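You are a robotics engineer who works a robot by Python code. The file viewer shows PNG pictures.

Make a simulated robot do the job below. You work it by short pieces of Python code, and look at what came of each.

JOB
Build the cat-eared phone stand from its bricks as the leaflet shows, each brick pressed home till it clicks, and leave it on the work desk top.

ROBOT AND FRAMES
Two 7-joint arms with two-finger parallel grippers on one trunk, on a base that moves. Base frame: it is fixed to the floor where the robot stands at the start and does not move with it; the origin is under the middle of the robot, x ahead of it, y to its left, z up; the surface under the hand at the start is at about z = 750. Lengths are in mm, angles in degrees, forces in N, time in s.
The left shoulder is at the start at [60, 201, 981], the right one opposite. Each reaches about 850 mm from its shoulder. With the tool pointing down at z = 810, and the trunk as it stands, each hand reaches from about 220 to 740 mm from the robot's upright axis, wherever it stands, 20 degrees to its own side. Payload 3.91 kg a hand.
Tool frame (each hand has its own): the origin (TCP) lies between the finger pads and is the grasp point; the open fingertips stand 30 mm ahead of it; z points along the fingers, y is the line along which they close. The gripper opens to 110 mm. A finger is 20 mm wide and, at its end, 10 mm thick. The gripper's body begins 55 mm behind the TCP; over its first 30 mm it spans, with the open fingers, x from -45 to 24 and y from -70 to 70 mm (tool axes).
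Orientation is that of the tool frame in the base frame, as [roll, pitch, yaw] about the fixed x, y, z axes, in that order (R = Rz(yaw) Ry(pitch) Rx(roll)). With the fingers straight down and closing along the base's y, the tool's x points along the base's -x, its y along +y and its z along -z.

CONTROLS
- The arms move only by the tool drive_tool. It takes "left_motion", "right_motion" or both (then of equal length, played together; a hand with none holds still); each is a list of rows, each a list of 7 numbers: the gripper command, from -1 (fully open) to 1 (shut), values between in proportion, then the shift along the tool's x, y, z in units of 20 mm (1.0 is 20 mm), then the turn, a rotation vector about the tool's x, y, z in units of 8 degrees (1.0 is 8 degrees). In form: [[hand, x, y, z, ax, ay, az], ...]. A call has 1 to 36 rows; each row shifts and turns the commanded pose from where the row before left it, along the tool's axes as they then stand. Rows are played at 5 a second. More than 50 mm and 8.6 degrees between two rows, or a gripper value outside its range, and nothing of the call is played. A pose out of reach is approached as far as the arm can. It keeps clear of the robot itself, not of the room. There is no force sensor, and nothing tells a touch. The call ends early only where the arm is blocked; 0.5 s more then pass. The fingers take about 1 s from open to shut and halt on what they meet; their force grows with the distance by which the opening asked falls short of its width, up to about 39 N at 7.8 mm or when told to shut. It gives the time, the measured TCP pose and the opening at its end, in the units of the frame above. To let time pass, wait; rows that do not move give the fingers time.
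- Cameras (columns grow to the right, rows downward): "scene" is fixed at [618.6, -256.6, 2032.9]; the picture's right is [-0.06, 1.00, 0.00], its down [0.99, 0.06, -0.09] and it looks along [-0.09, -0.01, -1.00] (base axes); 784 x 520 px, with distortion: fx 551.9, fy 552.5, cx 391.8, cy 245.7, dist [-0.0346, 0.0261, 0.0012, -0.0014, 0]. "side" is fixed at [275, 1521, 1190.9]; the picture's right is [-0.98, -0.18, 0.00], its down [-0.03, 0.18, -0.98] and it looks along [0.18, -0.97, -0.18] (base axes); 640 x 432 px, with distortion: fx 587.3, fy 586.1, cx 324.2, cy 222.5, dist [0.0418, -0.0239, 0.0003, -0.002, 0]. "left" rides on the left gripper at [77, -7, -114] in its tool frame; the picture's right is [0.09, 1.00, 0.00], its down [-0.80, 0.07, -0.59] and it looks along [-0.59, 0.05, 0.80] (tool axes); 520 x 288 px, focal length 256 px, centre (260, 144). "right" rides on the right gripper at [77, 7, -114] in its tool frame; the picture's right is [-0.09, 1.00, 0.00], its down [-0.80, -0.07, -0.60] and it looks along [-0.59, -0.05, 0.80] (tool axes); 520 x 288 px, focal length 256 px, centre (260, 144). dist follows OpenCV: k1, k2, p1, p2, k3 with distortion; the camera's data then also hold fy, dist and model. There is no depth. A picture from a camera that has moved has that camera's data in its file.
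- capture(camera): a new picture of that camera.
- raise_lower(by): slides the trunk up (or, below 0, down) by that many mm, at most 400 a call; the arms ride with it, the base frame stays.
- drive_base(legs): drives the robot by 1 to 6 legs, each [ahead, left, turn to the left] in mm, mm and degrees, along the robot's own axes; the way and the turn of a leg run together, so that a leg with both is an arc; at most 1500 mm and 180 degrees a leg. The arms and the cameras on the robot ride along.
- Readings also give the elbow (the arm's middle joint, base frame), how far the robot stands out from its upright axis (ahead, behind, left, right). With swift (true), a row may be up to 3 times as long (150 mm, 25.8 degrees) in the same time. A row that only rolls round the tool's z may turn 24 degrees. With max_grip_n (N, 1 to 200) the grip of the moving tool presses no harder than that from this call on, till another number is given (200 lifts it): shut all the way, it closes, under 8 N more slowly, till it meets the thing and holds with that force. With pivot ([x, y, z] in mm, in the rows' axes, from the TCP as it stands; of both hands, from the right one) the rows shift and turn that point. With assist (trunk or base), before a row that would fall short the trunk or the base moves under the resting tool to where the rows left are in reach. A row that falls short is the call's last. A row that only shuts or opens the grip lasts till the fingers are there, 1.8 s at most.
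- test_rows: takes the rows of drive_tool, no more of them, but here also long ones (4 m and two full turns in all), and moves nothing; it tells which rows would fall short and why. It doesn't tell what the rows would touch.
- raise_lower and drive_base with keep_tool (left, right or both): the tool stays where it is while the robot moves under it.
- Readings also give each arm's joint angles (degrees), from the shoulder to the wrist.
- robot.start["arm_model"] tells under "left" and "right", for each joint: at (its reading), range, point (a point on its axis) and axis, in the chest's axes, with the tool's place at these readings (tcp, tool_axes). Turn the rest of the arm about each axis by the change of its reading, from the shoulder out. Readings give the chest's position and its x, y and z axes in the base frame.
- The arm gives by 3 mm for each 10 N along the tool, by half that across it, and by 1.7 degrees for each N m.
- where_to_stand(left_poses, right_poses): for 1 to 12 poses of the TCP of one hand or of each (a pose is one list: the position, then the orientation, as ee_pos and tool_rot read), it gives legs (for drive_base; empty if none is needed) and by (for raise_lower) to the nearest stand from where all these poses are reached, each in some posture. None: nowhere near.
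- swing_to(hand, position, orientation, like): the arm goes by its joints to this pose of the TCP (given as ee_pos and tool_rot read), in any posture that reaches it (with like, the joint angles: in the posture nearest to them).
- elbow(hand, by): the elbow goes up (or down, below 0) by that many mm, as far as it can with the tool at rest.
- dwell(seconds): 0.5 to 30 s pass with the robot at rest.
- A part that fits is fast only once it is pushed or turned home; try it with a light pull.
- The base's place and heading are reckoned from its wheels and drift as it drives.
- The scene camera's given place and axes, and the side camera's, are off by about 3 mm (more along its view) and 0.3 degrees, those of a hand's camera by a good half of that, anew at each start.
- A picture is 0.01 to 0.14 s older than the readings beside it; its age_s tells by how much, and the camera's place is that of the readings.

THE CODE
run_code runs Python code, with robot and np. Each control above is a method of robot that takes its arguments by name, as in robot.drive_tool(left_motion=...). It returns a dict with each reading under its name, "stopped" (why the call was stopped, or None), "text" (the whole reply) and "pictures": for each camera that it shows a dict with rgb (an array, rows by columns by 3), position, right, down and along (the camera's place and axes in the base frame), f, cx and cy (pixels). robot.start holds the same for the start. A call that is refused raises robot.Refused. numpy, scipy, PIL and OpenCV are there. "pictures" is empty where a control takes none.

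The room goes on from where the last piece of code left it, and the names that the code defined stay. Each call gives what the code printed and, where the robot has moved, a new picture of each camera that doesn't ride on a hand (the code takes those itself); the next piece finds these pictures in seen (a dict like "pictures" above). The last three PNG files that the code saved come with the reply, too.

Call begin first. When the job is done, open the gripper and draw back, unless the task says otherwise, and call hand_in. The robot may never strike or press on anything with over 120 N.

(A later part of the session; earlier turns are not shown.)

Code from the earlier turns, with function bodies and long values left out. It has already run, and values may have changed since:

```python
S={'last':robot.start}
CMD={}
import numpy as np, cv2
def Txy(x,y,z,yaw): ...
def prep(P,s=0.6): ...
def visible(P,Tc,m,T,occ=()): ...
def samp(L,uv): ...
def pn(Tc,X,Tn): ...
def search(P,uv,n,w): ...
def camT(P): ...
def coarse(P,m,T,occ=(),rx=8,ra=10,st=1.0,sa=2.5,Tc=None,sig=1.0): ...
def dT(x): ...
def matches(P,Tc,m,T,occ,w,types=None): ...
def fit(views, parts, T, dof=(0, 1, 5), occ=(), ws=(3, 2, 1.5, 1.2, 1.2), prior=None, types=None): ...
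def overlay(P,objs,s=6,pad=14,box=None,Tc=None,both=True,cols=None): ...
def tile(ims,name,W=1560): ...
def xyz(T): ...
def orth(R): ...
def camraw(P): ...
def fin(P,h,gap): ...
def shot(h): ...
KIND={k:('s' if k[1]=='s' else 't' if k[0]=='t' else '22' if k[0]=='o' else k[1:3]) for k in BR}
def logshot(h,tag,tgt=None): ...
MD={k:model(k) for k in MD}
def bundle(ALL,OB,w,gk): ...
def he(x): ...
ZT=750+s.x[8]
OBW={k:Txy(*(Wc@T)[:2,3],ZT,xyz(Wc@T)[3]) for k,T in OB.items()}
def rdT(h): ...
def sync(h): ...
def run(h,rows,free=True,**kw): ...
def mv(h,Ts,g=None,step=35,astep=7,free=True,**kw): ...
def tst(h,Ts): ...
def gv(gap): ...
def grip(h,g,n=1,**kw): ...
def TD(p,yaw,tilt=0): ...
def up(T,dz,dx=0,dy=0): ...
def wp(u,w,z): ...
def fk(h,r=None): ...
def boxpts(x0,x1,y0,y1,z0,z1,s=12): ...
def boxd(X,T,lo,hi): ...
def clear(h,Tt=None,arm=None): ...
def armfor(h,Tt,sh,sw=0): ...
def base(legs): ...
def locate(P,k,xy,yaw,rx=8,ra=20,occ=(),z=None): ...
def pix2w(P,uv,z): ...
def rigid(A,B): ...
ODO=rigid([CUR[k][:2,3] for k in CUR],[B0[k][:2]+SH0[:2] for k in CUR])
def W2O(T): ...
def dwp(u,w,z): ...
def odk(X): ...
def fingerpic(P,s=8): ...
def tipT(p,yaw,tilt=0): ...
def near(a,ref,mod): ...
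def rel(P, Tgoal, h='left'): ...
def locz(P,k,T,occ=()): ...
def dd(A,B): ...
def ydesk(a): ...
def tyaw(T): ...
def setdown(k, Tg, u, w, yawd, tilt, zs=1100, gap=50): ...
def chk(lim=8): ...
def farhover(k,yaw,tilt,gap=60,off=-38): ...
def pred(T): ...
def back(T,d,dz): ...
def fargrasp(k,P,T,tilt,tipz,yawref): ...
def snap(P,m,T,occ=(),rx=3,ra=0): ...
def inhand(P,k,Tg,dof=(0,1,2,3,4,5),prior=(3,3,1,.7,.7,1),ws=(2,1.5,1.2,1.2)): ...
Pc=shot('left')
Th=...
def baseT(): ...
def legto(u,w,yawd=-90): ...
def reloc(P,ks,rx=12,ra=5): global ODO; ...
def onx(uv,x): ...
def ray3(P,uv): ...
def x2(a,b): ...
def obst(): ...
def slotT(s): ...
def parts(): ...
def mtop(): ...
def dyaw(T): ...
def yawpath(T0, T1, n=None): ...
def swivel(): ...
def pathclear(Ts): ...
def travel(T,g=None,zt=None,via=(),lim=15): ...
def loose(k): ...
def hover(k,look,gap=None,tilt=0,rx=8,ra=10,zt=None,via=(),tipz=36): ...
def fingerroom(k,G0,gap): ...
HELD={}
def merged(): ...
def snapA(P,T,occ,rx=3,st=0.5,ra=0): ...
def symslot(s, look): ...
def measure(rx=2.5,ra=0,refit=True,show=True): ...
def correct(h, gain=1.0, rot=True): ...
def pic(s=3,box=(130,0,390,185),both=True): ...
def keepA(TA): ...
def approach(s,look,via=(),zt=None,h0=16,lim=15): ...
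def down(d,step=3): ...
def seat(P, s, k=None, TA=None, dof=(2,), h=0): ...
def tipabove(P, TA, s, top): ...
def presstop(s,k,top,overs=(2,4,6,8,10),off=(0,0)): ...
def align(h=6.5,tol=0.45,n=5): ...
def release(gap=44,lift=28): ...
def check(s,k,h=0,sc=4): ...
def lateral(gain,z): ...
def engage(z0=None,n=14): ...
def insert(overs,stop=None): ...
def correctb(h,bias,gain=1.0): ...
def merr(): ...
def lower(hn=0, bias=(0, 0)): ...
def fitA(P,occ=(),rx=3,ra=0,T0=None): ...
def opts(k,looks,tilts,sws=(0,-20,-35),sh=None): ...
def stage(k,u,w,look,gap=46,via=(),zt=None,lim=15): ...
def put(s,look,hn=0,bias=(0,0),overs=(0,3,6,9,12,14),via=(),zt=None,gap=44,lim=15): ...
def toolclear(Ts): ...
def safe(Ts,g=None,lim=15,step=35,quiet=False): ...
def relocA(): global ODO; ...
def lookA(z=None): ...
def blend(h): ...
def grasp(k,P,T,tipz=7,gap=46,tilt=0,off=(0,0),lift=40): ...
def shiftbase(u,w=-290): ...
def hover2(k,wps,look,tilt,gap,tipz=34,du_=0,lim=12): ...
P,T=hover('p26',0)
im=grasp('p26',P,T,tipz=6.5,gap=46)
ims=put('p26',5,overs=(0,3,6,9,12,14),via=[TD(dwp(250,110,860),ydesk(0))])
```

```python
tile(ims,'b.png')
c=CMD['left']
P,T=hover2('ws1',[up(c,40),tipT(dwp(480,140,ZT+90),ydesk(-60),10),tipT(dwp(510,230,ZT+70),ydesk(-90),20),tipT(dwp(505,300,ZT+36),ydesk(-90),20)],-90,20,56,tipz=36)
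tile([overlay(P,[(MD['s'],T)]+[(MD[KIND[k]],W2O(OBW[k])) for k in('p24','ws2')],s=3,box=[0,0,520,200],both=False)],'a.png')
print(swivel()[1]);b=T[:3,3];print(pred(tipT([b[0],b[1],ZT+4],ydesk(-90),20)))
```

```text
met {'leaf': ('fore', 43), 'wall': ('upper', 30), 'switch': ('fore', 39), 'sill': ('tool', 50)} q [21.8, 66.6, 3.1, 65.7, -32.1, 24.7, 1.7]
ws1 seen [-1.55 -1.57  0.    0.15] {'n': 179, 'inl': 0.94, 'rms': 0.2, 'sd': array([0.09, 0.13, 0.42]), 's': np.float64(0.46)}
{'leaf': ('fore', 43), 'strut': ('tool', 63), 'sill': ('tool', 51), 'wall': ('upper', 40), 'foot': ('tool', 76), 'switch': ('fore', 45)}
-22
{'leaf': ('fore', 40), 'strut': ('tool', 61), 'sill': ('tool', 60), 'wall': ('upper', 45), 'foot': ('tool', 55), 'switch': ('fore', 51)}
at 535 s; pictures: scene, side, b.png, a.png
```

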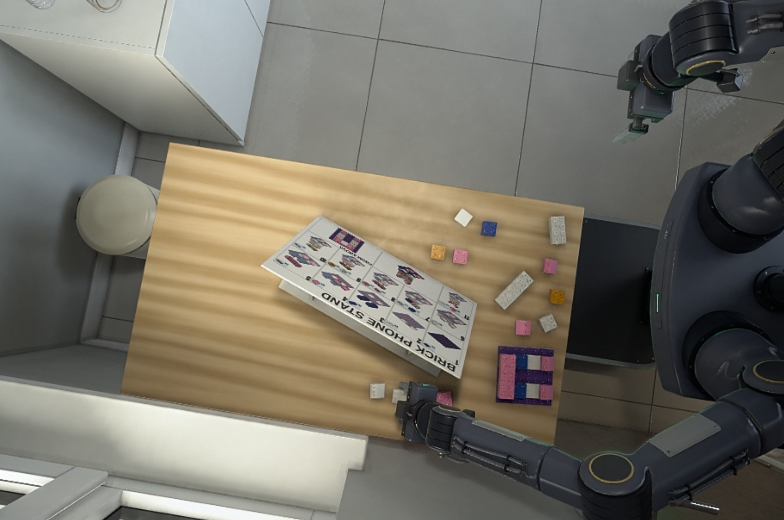

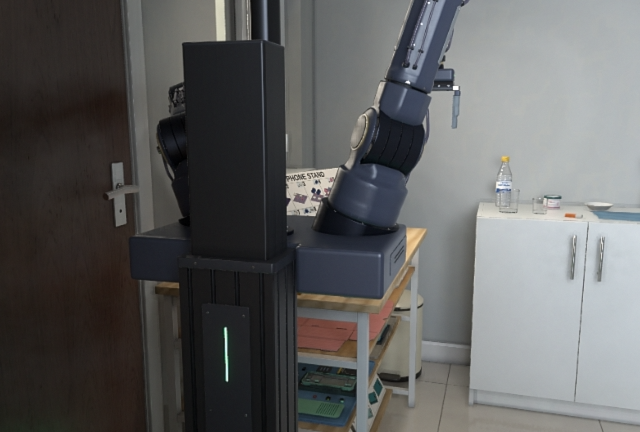

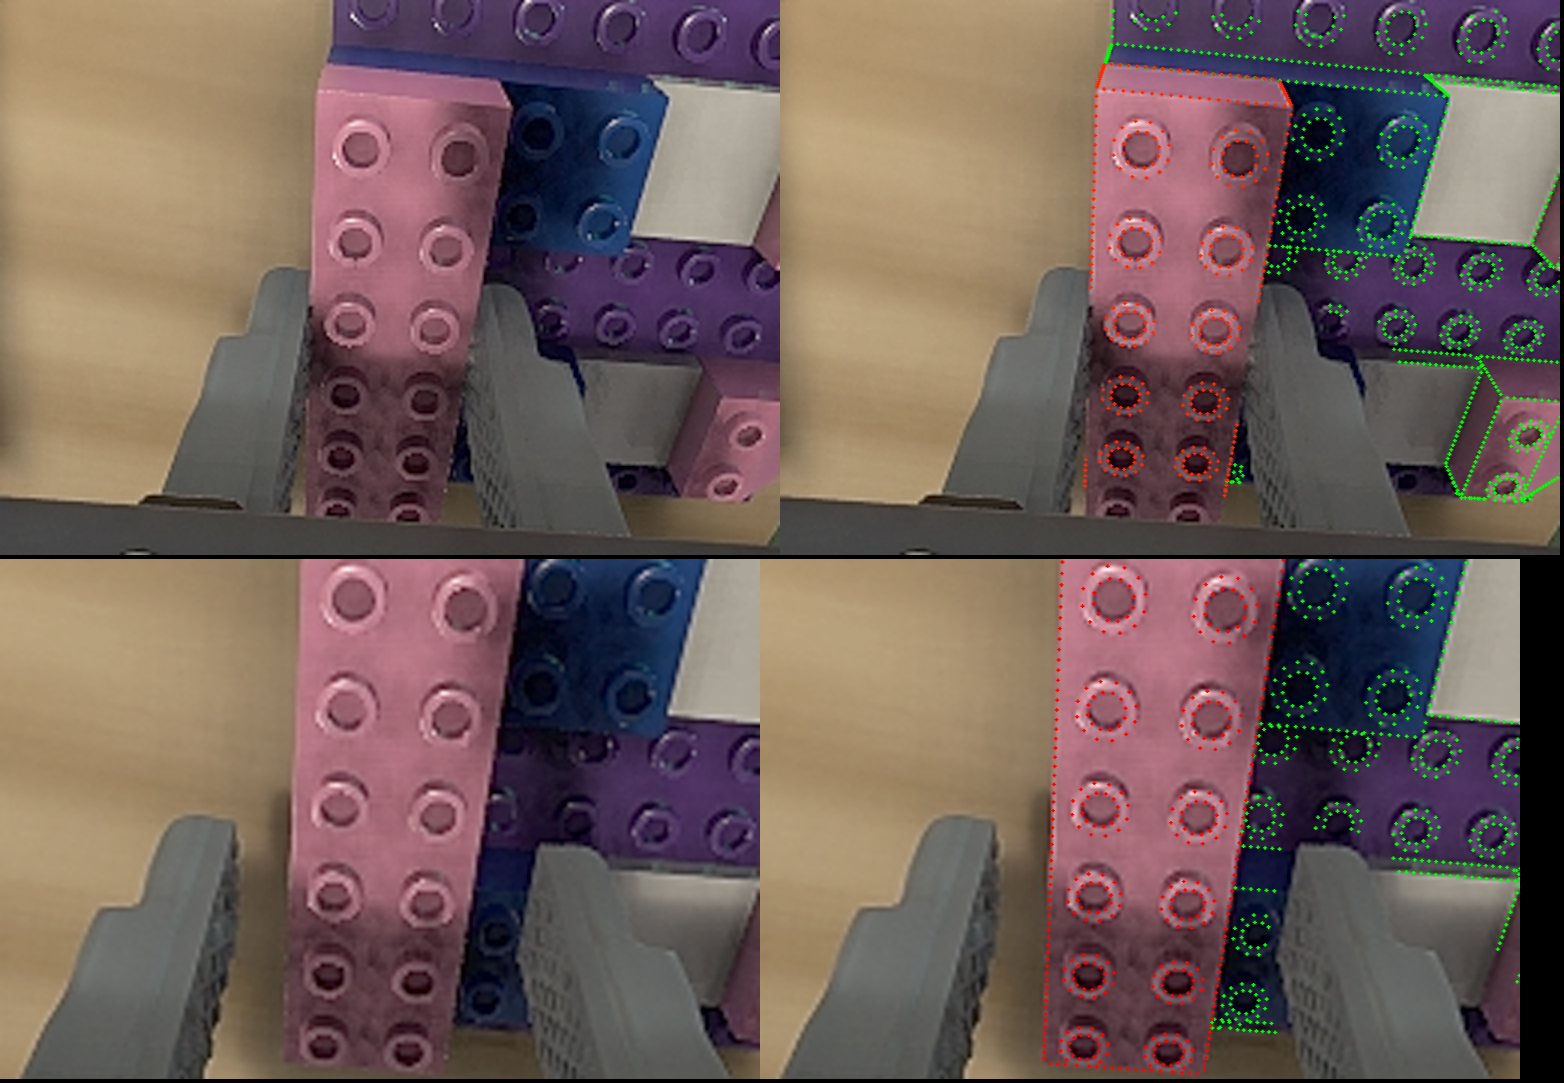

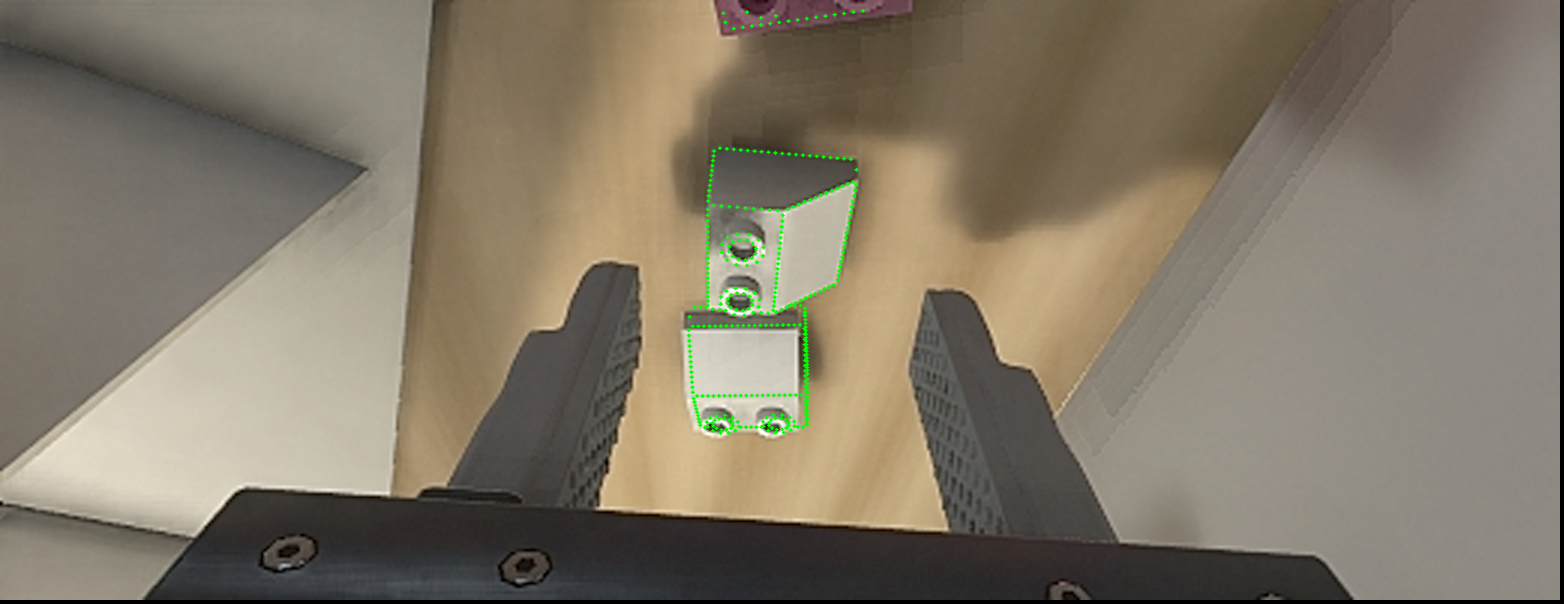

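```python
im=grasp('ws1',P,T,tipz=4.4,gap=46,tilt=20,lift=36);print(clear('left'))
assert 28<S['last']['left_finger_gap']<33
OUT=lambda tl:[tipT(dwp(495,290,ZT+45),ydesk(-88),tl),tipT(dwp(460,215,ZT+80),ydesk(-80),tl),tipT(dwp(340,130,ZT+85),ydesk(-70),tl)]
safe(OUT(20))
P,T=stage('ws1',115,140,0,gap=48,zt=855)
tile([im,overlay(P,[(MD['s'],T)],s=4,pad=22,both=False)],'a.png')
```

```text
finger room {}
ws1 gap 30.7 30.7 in hand [-0.12  0.47  0.16  0.09 -0.01 -0.21] {'n': 137, 'inl': 0.9, 'rms': 0.21, 'sd': array([0.19, 0.64, 0.51, 0.46, 0.49, 0.52])}
{'leaf': ('fore', 41), 'strut': ('tool', 62), 'sill': ('tool', 49), 'wall': ('upper', 42), 'foot': ('tool', 78), 'switch': ('fore', 47)}
  elbow raised 21 {'leaf': ('wrist', 40), 'wall': ('upper', 42), 'switch': ('fore', 52)}
met {'leaf': ('tool', 48), 'wall': ('tool', 46), 'switch': ('fore', 58)} q [-31.2, 57.4, -34.1, 126.1, 8.1, -12.1, 23.4]
room {} fingers {}
met {} q [-68.9, 98.7, -55.6, 79.8, 44.2, 54.8, 105.2]
ws1 set down [114.39 140.61] {'n': 179, 'inl': 0.91, 'rms': 0.19, 'sd': array([0.09, 0.12, 0.41]), 's': np.float64(0.43)}
at 554 s; pictures: scene, side, a.png
```

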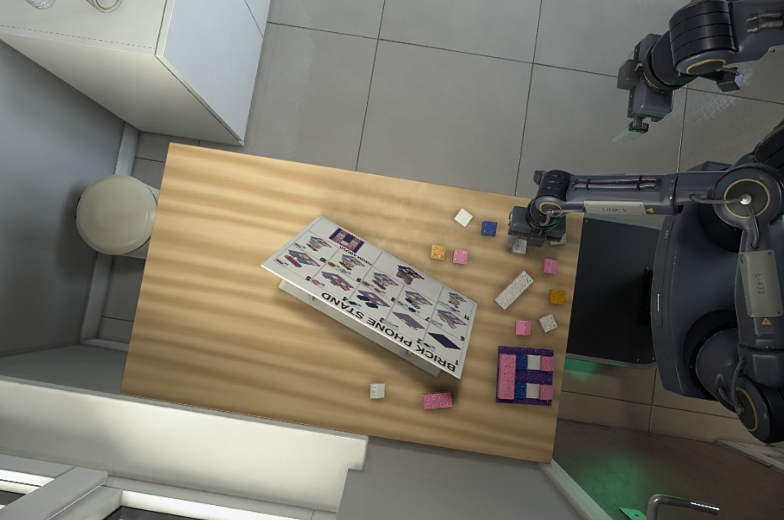

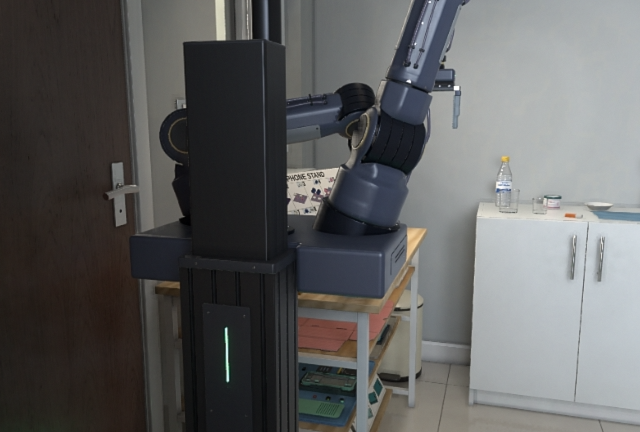

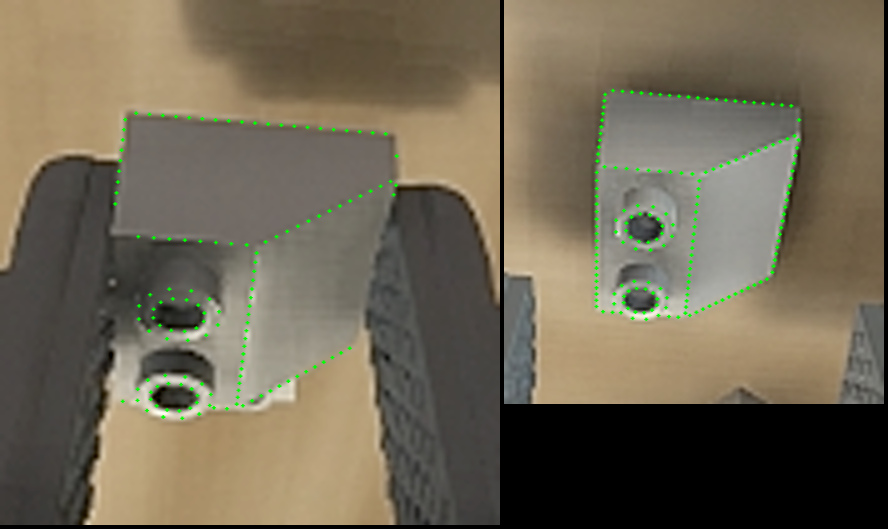

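```python
P,T=hover('ws1',-90)
im=grasp('ws1',P,T,tipz=6.5,gap=46)
ims=put('wL',-85,19.2,(0,-1.3),overs=(0,3,6,9,12),via=[TD(dwp(260,110,870),ydesk(-88))])
tile(ims,'a.png')
```

```text
met {} q [-46.8, 76.7, -28.4, 92.1, 24.8, 28.0, 13.4]
ws1 seen [ 1.38 -0.02  0.    0.12] {'n': 174, 'inl': 0.93, 'rms': 0.16, 'sd': array([0.09, 0.09, 0.44]), 's': np.float64(0.48)}
finger room {}
ws1 gap 30.4 30.4 in hand [ 0.38  0.13  0.16  0.01 -0.06 -0.09] {'n': 133, 'inl': 0.9, 'rms': 0.19, 'sd': array([0.31, 0.23, 0.53, 0.63, 0.59, 0.53])}
off target [-1.72 -1.46  2.55] [ 0.2 -0.  -0.3]
met {} q [-2.6, 50.7, -28.5, 114.1, 11.3, 13.4, -20.9]
err [ 0.41 -0.16 26.7  -0.26 -0.05  0.3 ] slip [ 0.02 -0.05  0.07] inl 0.91 0.9 sd [0.05 0.08 0.14] cmd z 838.2
err [-2.39  1.71 22.95 -0.2  -0.06 -0.2 ] slip [ 0.04 -0.05  0.05] inl 0.91 0.92 sd [0.05 0.08 0.14] cmd z 833.2
err [-1.33 -0.61 21.27 -0.23 -0.02 -0.17] slip [0.03 0.   0.05] inl 0.92 0.86 sd [0.05 0.07 0.13] cmd z 832.0
err [-1.37  0.05 21.6  -0.25 -0.03 -0.19] slip [ 0.03 -0.03  0.05] inl 0.92 0.89 sd [0.05 0.08 0.13] cmd z 832.4
err [-2.32  0.5  16.43 -0.23  0.07  0.25] slip [ 0.01 -0.05  0.05] inl 0.92 0.95 sd [0.04 0.07 0.12] cmd z 827.0
err [-1.92 -0.03  6.25 -0.21  0.05  0.09] slip [-0.02 -0.08  0.04] inl 0.92 0.86 sd [0.04 0.07 0.12] cmd z 817.1
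err [-0.21 -0.13  5.67 -0.22  0.12  0.16] slip [ 0.07 -0.06  0.12] inl 0.91 0.92 sd [0.04 0.07 0.12] cmd z 816.6
  h 3.9 err [-0.16 -0.06  3.86 -0.27  0.1   0.08] inl 0.91 0.92
  over 0 err [-0.19 -0.09  3.36 -0.16  0.07  0.11] slip [ 0.08 -0.05  0.11] inl 0.91 0.96
  over 3 err [-0.1  -0.07  0.8  -0.2   0.02  0.11] slip [ 0.02 -0.05  0.03] inl 0.91 0.98
  over 6 err [-0.1  -0.1   0.11 -0.06  0.06  0.11] slip [ 0.02 -0.05  0.01] inl 0.91 0.95
  over 9 err [-0.11 -0.09  0.11 -0.07  0.04  0.09] slip [ 0.02 -0.05  0.02] inl 0.91 0.98
  over 12 err [-0.11 -0.1   0.1  -0.05  0.    0.11] slip [ 0.02 -0.06  0.02] inl 0.91 0.97
wL seat -0.08 {'n': 175, 'inl': 0.95, 'rms': 0.22, 'sd': array([0.2])}
at 581 s; pictures: scene, side, a.png
```

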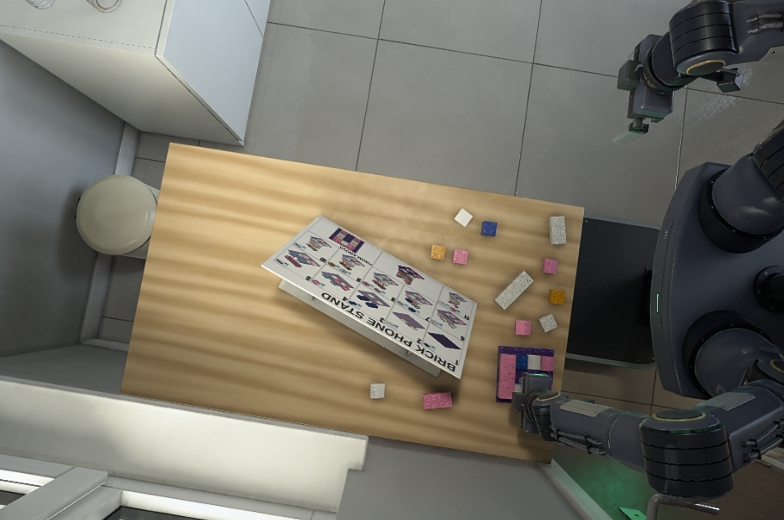

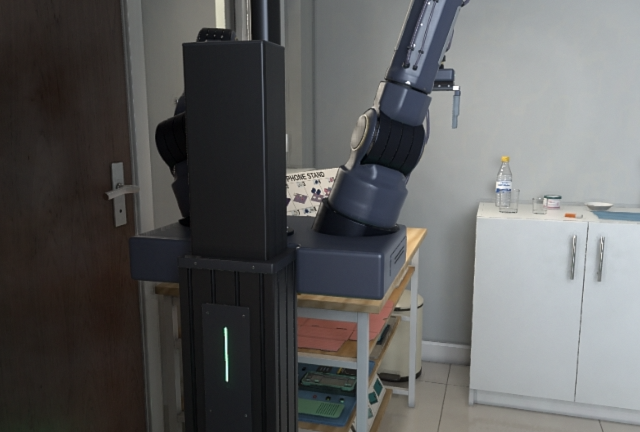

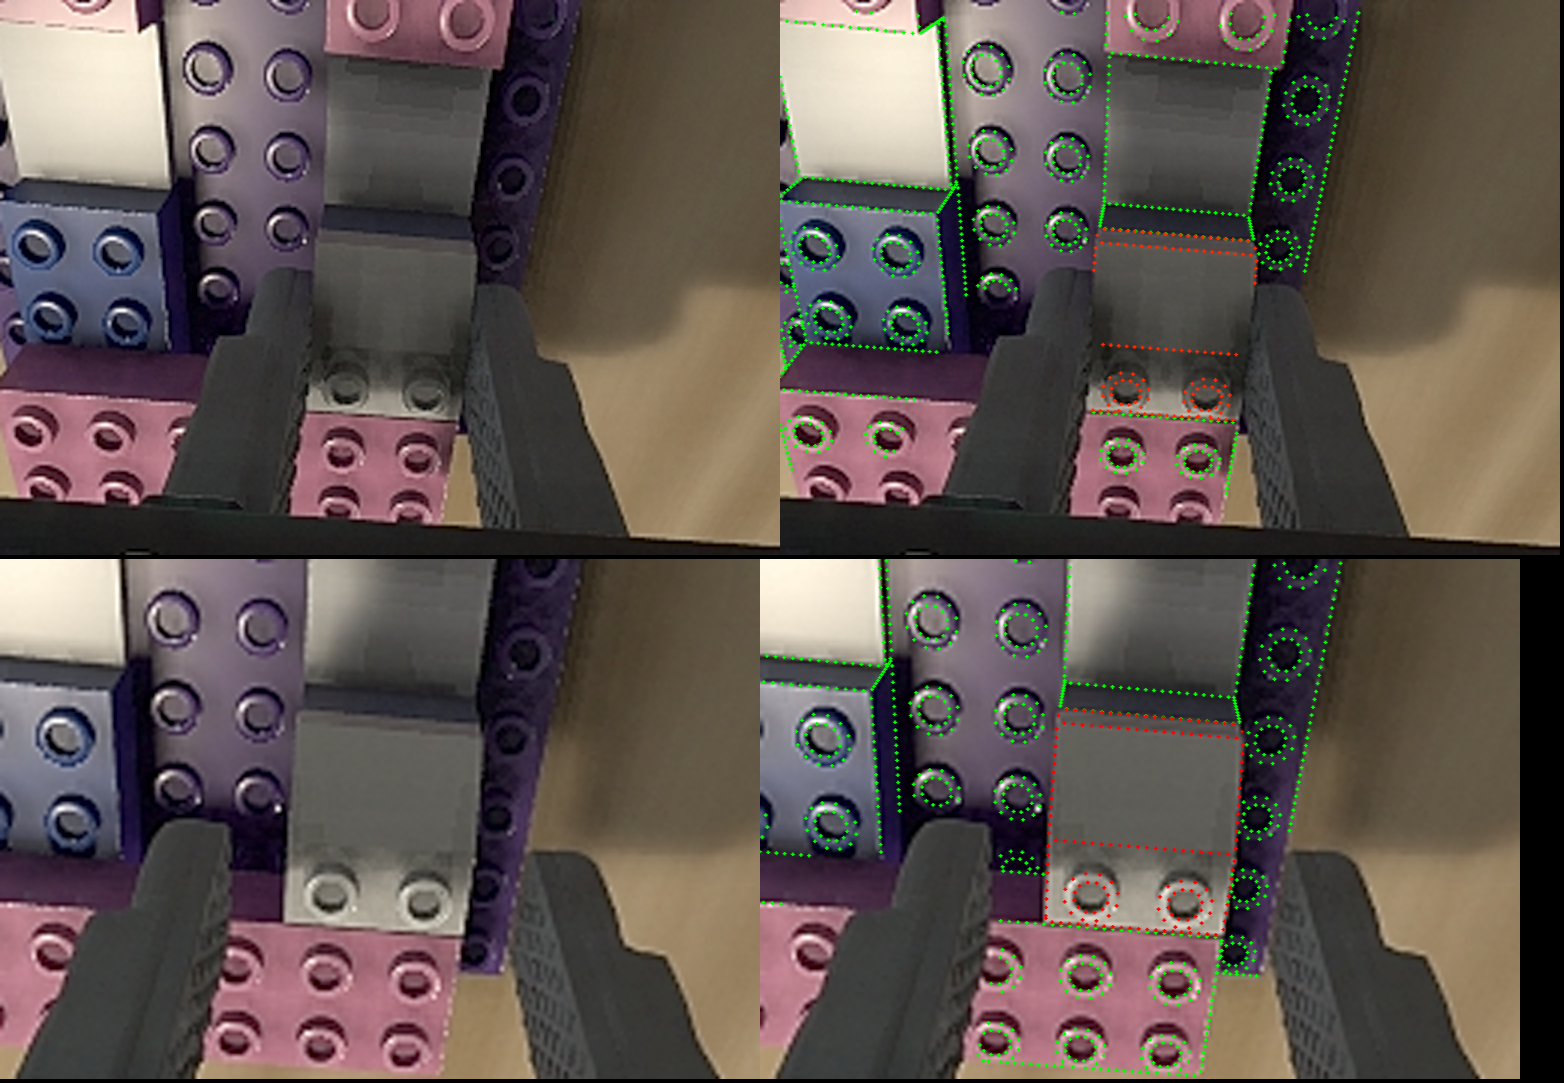

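```python
c=CMD['left']
safe([up(c,40),tipT(dwp(480,160,ZT+90),ydesk(-85),10),tipT(dwp(510,240,ZT+70),ydesk(-90),20),tipT(dwp(505,320,ZT+38),ydesk(-90),20),tipT(dwp(505,395,ZT+36),ydesk(-90),20)],gv(60))
P=shot('left');T0=W2O(OBW['ws2']);T,i=locate(P,'ws2',T0[:2,3],xyz(T0)[3],rx=8,ra=5);print(xyz(T)-xyz(T0),i);OBW['ws2']=ODO@T
print(swivel()[1],clear('left'));b=T[:3,3]
for lk in(-83,-90,-97):
    for tl in(15,20): print(lk,tl,pred(tipT([b[0],b[1],ZT+6],ydesk(lk),tl)))
tile([overlay(P,[(MD['s'],T)],s=3,box=[0,0,520,200],both=False)],'a.png')
```

```text
met {'wall': ('tool', 32), 'leaf': ('fore', 45), 'switch': ('fore', 50), 'sill': ('tool', 26)} q [11.2, 72.2, -19.6, 55.1, 10.0, 29.0, -24.4]
[-1.06 -1.33  0.   -0.74] {'n': 193, 'inl': 0.88, 'rms': 0.23, 'sd': array([0.14, 0.1 , 0.52]), 's': np.float64(0.53)}
0 {'leaf': ('fore', 45), 'strut': ('tool', 76), 'sill': ('tool', 26), 'wall': ('tool', 37), 'foot': ('tool', 88), 'switch': ('fore', 74)}
-83 15 {'leaf': ('fore', 15), 'strut': ('tool', 69), 'sill': ('tool', 23), 'wall': ('tool', 53), 'foot': ('tool', 69), 'switch': ('fore', 107)}
-83 20 {'leaf': ('fore', 13), 'strut': ('tool', 64), 'sill': ('tool', 32), 'wall': ('tool', 54), 'foot': ('tool', 67), 'switch': ('fore', 105)}
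-90 15 {'leaf': ('fore', 21), 'strut': ('tool', 72), 'sill': ('tool', 20), 'wall': ('tool', 53), 'foot': ('tool', 69), 'switch': ('fore', 102)}
-90 20 {'leaf': ('fore', 21), 'strut': ('tool', 69), 'sill': ('tool', 27), 'wall': ('tool', 53), 'foot': ('tool', 67), 'switch': ('fore', 98)}
-97 15 {'leaf': ('fore', 26), 'strut': ('tool', 77), 'sill': ('tool', 19), 'wall': ('tool', 46), 'foot': ('tool', 69), 'switch': ('fore', 98)}
-97 20 {'leaf': ('fore', 28), 'strut': ('tool', 75), 'sill': ('tool', 23), 'wall': ('tool', 45), 'foot': ('tool', 68), 'switch': ('fore', 92)}
at 587 s; pictures: scene, side, a.png
```

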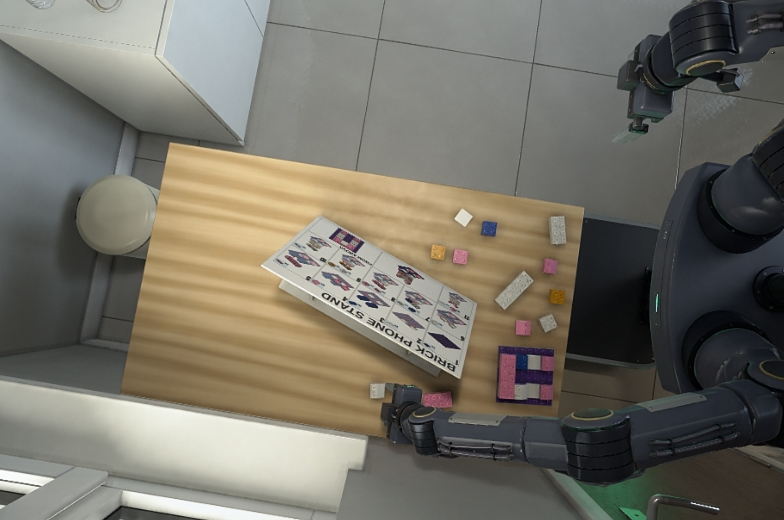

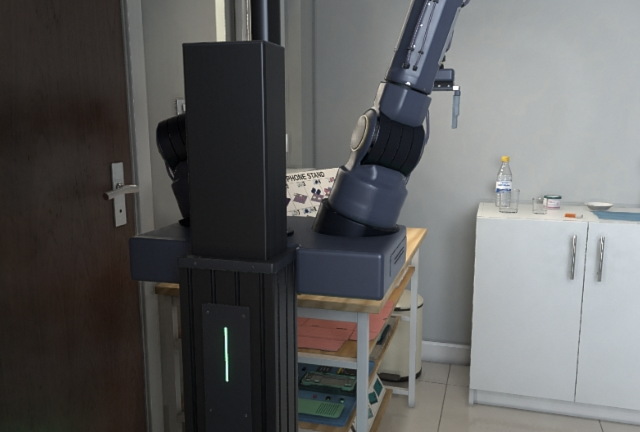

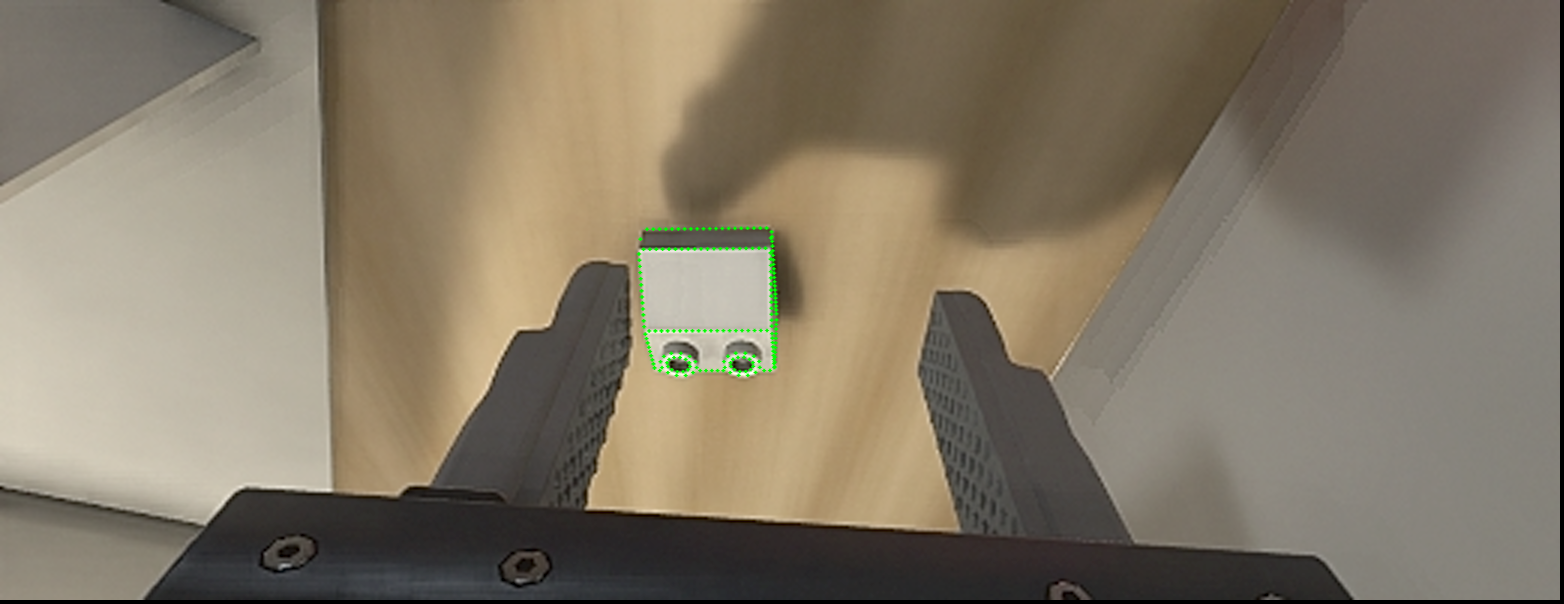

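```python
yaw=ydesk(-90);G0=tipT([b[0]+6,b[1],ZT+7],yaw,20);Gt=rel(P,G0);print(pred(Gt))
Tg=np.linalg.inv(G0)@Txy(b[0]+6,b[1],ZT,yaw+180)
mv('left',up(Gt,22),g=gv(64),step=12);chk(15)
mv('left',Gt,step=8);chk(15)
grip('left',1);print(S['last']['left_finger_gap'])
mv('left',up(CMD['left'],30,8,15),step=12);chk(15)
Pc=shot('left');Th,i=inhand(Pc,'ws2',Tg);print(dd(Tg,Th),i,S['last']['left_finger_gap']);HELD.update(k='ws2',Tg=Tg,Th=Th,P=Pc)
im=overlay(Pc,[(MD['s'],Pc['Tt']@Th)],s=5,pad=22,both=False);tile([im],'a.png')
assert i['inl']>0.8 and abs(dd(Tg,Th)[3:]).max()<2
safe([tipT(dwp(505,330,ZT+45),ydesk(-90),20)]+OUT(20))
P,T=stage('ws2',115,140,-90,gap=48,zt=855)
tile([im,overlay(P,[(MD['s'],T)],s=4,pad=22,both=False)],'a.png')
```

```text
{'leaf': ('fore', 25), 'strut': ('tool', 75), 'sill': ('tool', 25), 'wall': ('tool', 47), 'foot': ('tool', 73), 'switch': ('fore', 94)}
807 {'leaf': ('fore', 35), 'strut': ('tool', 73), 'sill': ('tool', 13), 'wall': ('tool', 48), 'foot': ('tool', 83), 'switch': ('fore', 89)}
Traceback (most recent call last):
  File "code66", line 4, in <module>
    mv('left',up(Gt,22),g=gv(64),step=12);chk(15)
                                          ~~~^^^^
  File "code23", line 7, in chk
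    if any(v[1]<lim for v in c.values()): raise RuntimeError('too near')
                                          ^^^^^^^^^^^^^^^^^^^^^^^^^^^^^^
RuntimeError: too near
at 588 s; pictures: scene, side
```

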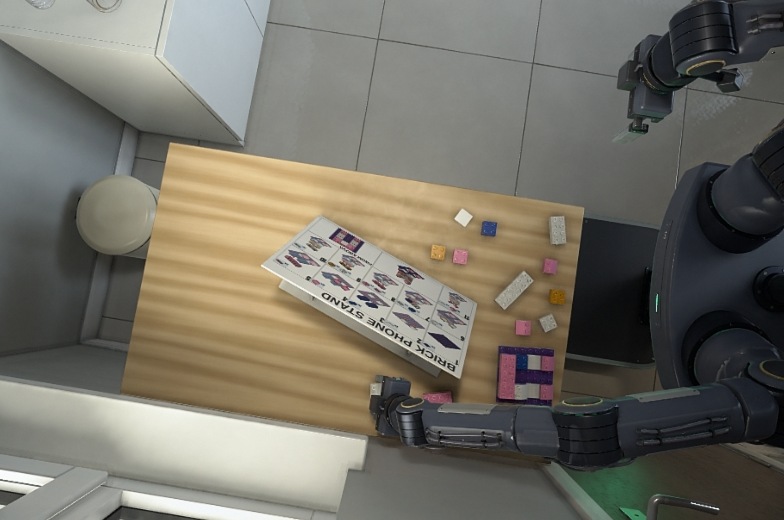

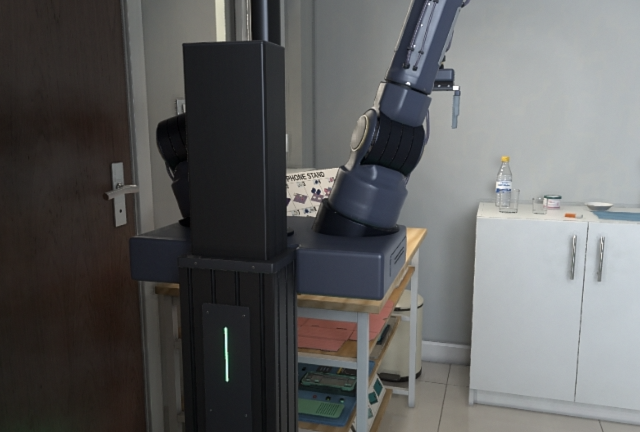

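```python
mv('left',Gt,step=8);chk(15)
grip('left',1);print(S['last']['left_finger_gap'])
mv('left',[up(CMD['left'],6,0,4),up(CMD['left'],30,8,35)],step=12);chk(15)
Pc=shot('left');Th,i=inhand(Pc,'ws2',Tg);print(dd(Tg,Th),i,S['last']['left_finger_gap']);HELD.update(k='ws2',Tg=Tg,Th=Th,P=Pc)
im=overlay(Pc,[(MD['s'],Pc['Tt']@Th)],s=5,pad=22,both=False);tile([im],'a.png')
assert i['inl']>0.8 and abs(dd(Tg,Th)[3:]).max()<2
safe([tipT(dwp(505,345,ZT+45),ydesk(-90),20)]+OUT(20))
P,T=stage('ws2',115,140,-90,gap=48,zt=855)
tile([im,overlay(P,[(MD['s'],T)],s=4,pad=22,both=False)],'a.png')
```

```text
785 {'leaf': ('fore', 26), 'strut': ('tool', 75), 'sill': ('tool', 24), 'wall': ('tool', 47), 'foot': ('tool', 74), 'switch': ('fore', 94)}
30.8
814 {'leaf': ('fore', 42), 'strut': ('tool', 69), 'sill': ('tool', 35), 'wall': ('tool', 41), 'foot': ('tool', 83), 'switch': ('fore', 76)}
[-0.62  0.03 -0.06 -0.07  0.03 -0.16] {'n': 122, 'inl': 0.97, 'rms': 0.2, 'sd': array([0.61, 0.22, 0.48, 0.57, 0.58, 0.63])} 30.8
met {'leaf': ('tool', 48), 'sill': ('tool', 59), 'wall': ('tool', 35)} q [-21.9, 53.2, -23.8, 126.7, 37.5, -16.5, -11.1]
room {} fingers {}
met {} q [-55.6, 77.1, -27.6, 106.2, 53.6, -1.4, -8.1]
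ws2 set down [115.86 142.42] {'n': 164, 'inl': 0.9, 'rms': 0.29, 'sd': array([0.13, 0.12, 0.56]), 's': np.float64(0.48)}
at 606 s; pictures: scene, side, a.png
```

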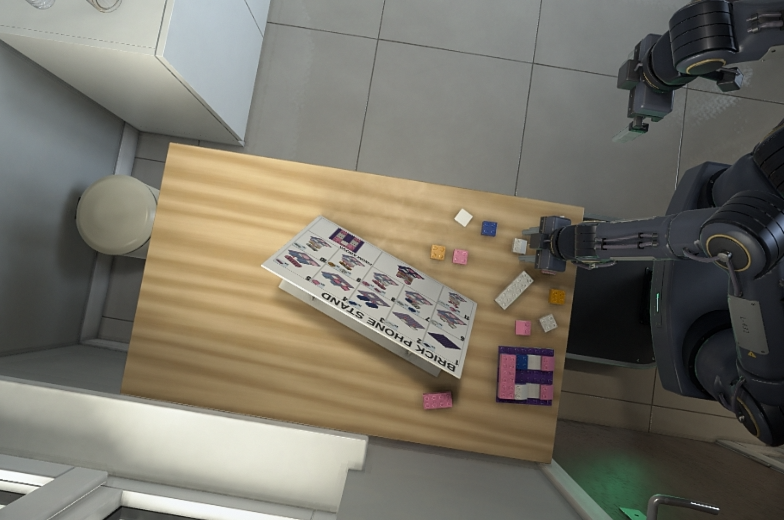

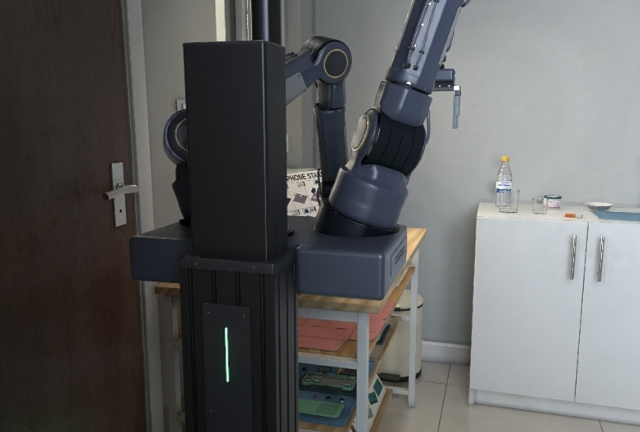

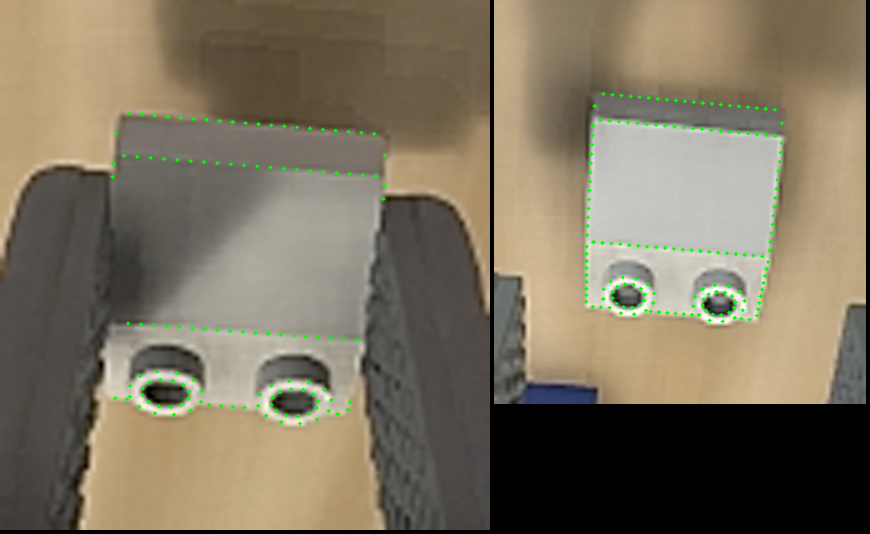

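```python
P,T=hover('ws2',-90)
im=grasp('ws2',P,T,tipz=6.5,gap=46)
ims=put('wR',-85,19.2,(0,-1.3),overs=(0,3,6,9,12),via=[TD(dwp(260,110,870),ydesk(-88))])
tile(ims[1:],'a.png')
```

```text
met {} q [-55.1, 82.3, -40.5, 92.3, 49.6, 34.4, -4.6]
ws2 seen [-0.3   0.69  0.   -0.27] {'n': 174, 'inl': 0.93, 'rms': 0.24, 'sd': array([0.1 , 0.11, 0.49]), 's': np.float64(0.46)}
finger room {}
ws2 gap 30.4 30.4 in hand [-0.39  0.08  0.58  0.05 -0.02 -0.01] {'n': 130, 'inl': 0.88, 'rms': 0.22, 'sd': array([0.32, 0.23, 0.55, 0.63, 0.59, 0.55])}
met {} q [-21.5, 58.7, -39.1, 115.5, 46.7, 17.1, -42.1]
err [ 0.85  1.1  29.71  0.2  -0.09 -0.38] slip [ 0.04 -0.07  0.12] inl 0.92 0.93 sd [0.06 0.07 0.14] cmd z 839.5
err [-0.9   0.16 20.7  -0.23 -0.03  0.18] slip [ 0.03 -0.02  0.12] inl 0.93 0.93 sd [0.06 0.07 0.13] cmd z 831.5
err [-0.64 -0.28 16.18 -0.27 -0.06  0.13] slip [0.   0.   0.11] inl 0.93 0.92 sd [0.06 0.07 0.13] cmd z 827.0
err [-0.94  0.31  6.67 -0.25 -0.09  0.08] slip [ 0.   -0.02  0.16] inl 0.95 0.86 sd [0.06 0.07 0.12] cmd z 817.3
err [-1.11 -0.16  5.35 -0.28 -0.13  0.07] slip [ 0.02 -0.03  0.17] inl 0.93 0.86 sd [0.06 0.07 0.12] cmd z 816.4
  h 3.9 err [-0.04 -0.    3.55 -0.26 -0.08  0.03] inl 0.92 0.88
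  over 0 err [-0.06 -0.    3.33 -0.23 -0.21  0.  ] slip [ 0.06 -0.02  0.19] inl 0.92 0.91
  over 3 err [ 0.01 -0.02  0.12 -0.22 -0.12  0.02] slip [0.03 0.   0.1 ] inl 0.93 0.89
  over 6 err [ 0.01 -0.01  0.03 -0.14 -0.09  0.03] slip [ 0.03 -0.    0.1 ] inl 0.93 0.9
  over 9 err [ 0.   -0.02  0.04 -0.14 -0.09  0.05] slip [0.04 0.   0.11] inl 0.93 0.93
  over 12 err [ 0.01 -0.    0.02 -0.15 -0.22  0.03] slip [ 0.03 -0.01  0.11] inl 0.93 0.91
wR seat 0.03 {'n': 174, 'inl': 0.94, 'rms': 0.2, 'sd': array([0.18])}
at 629 s; pictures: scene, side, a.png
```

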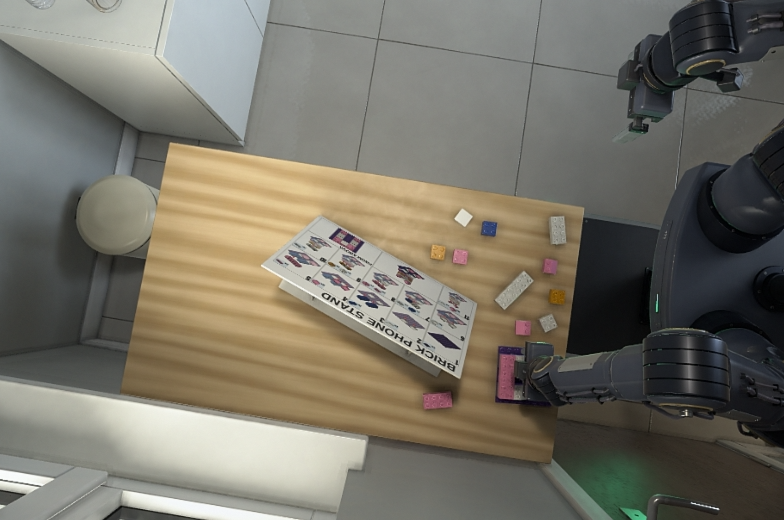

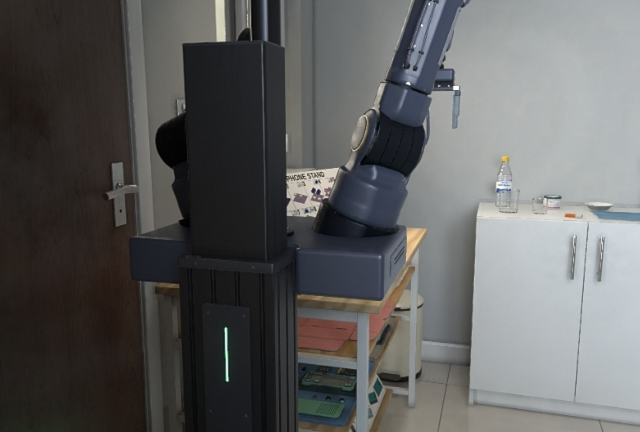

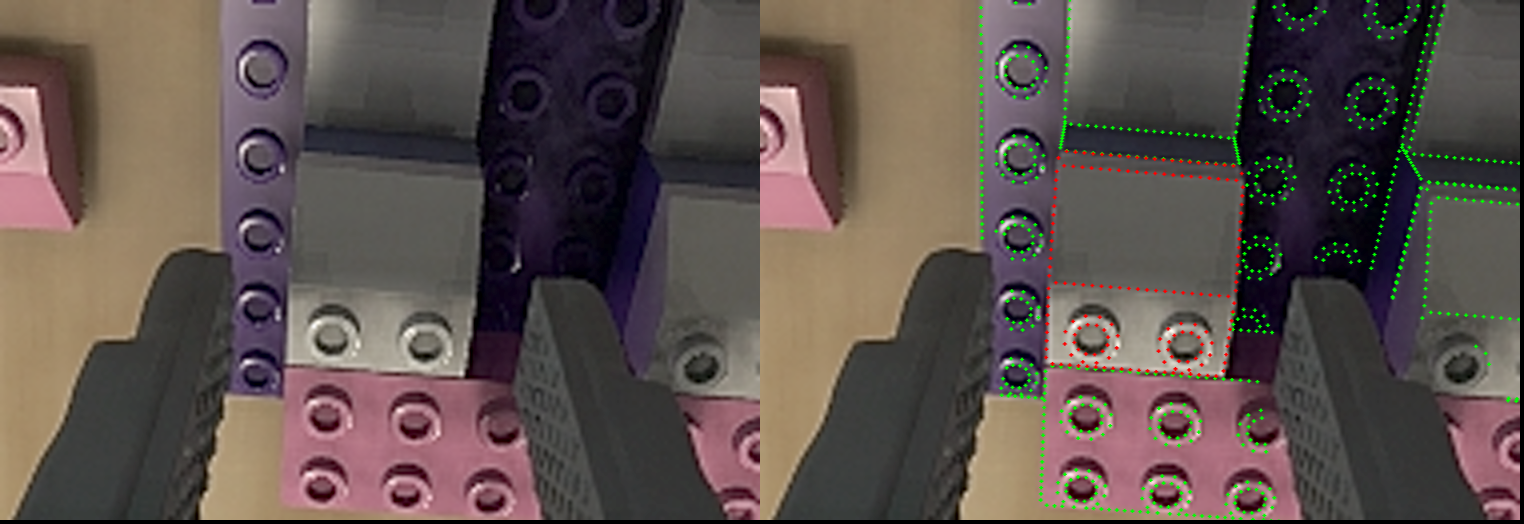

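```python
c=CMD['left']
P,T=hover2('p24',[up(c,40),tipT(dwp(480,160,ZT+90),ydesk(-80),12),tipT(dwp(495,240,ZT+70),ydesk(-78),12)],-77,12,60,tipz=36,lim=15)
b=T[:3,3];print(pred(tipT([b[0],b[1],ZT+6],ydesk(-77),12)))
im=grasp('p24',P,T,tipz=7,gap=46,tilt=12,lift=36);print(clear('left'))
safe([tipT(dwp(480,230,ZT+80),ydesk(-77),12),tipT(dwp(340,130,ZT+85),ydesk(-70),12)])
P,T=stage('p24',110,140,0,gap=48,zt=860)
tile([im,overlay(P,[(MD['24'],T)],s=4,pad=22,both=False)],'a.png')
HELD['keep']=False
P=shiftbase(70,-296)
```

```text
met {'leaf': ('wrist', 33), 'wall': ('tool', 46), 'strut': ('tool', 59)} q [-5.6, 69.0, -43.5, 81.9, 48.5, 26.3, -38.7]
p24 seen [-0.47 -2.5   0.    0.11] {'n': 346, 'inl': 0.94, 'rms': 0.23, 'sd': array([0.08, 0.06, 0.18]), 's': np.float64(0.48)}
{'leaf': ('wrist', 34), 'strut': ('tool', 59), 'wall': ('tool', 51), 'foot': ('tool', 74), 'switch': ('fore', 105)}
{'leaf': ('fore', 30), 'strut': ('tool', 57), 'wall': ('tool', 52), 'foot': ('tool', 51)}
finger room {}
p24 gap 30.4 30.4 in hand [ 0.44  0.05 -0.32  0.   -0.05 -0.19] {'n': 299, 'inl': 0.93, 'rms': 0.22, 'sd': array([0.32, 0.17, 0.31, 0.41, 0.27, 0.2 ])}
{'leaf': ('wrist', 31), 'strut': ('tool', 57), 'wall': ('tool', 52), 'foot': ('tool', 80), 'switch': ('fore', 105)}
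met {'leaf': ('tool', 34)} q [-27.7, 54.7, -33.1, 121.1, 57.8, 1.3, -30.7]
room {} fingers {}
met {} q [-71.3, 101.4, -62.2, 84.8, 63.2, 56.3, 90.6]
p24 set down [109.76 135.8 ] {'n': 348, 'inl': 0.85, 'rms': 0.27, 'sd': array([0.09, 0.07, 0.19]), 's': np.float64(0.48)}
met {'wall': ('tool', 50)} q [-18.7, 49.1, -56.9, 112.5, 41.6, 32.9, -53.8]
elbow u after move 267.21611103249893
stopped None [467.5, 498.9, -93.0] desk [  58.14 -299.41] [448.0, 287.0, 408.0, 372.0]
{}
shift [0.28 1.   1.22 0.04] 0.88
base [  62.71 -293.02] -95.46415684924766
at 659 s; pictures: scene, side, a.png
```

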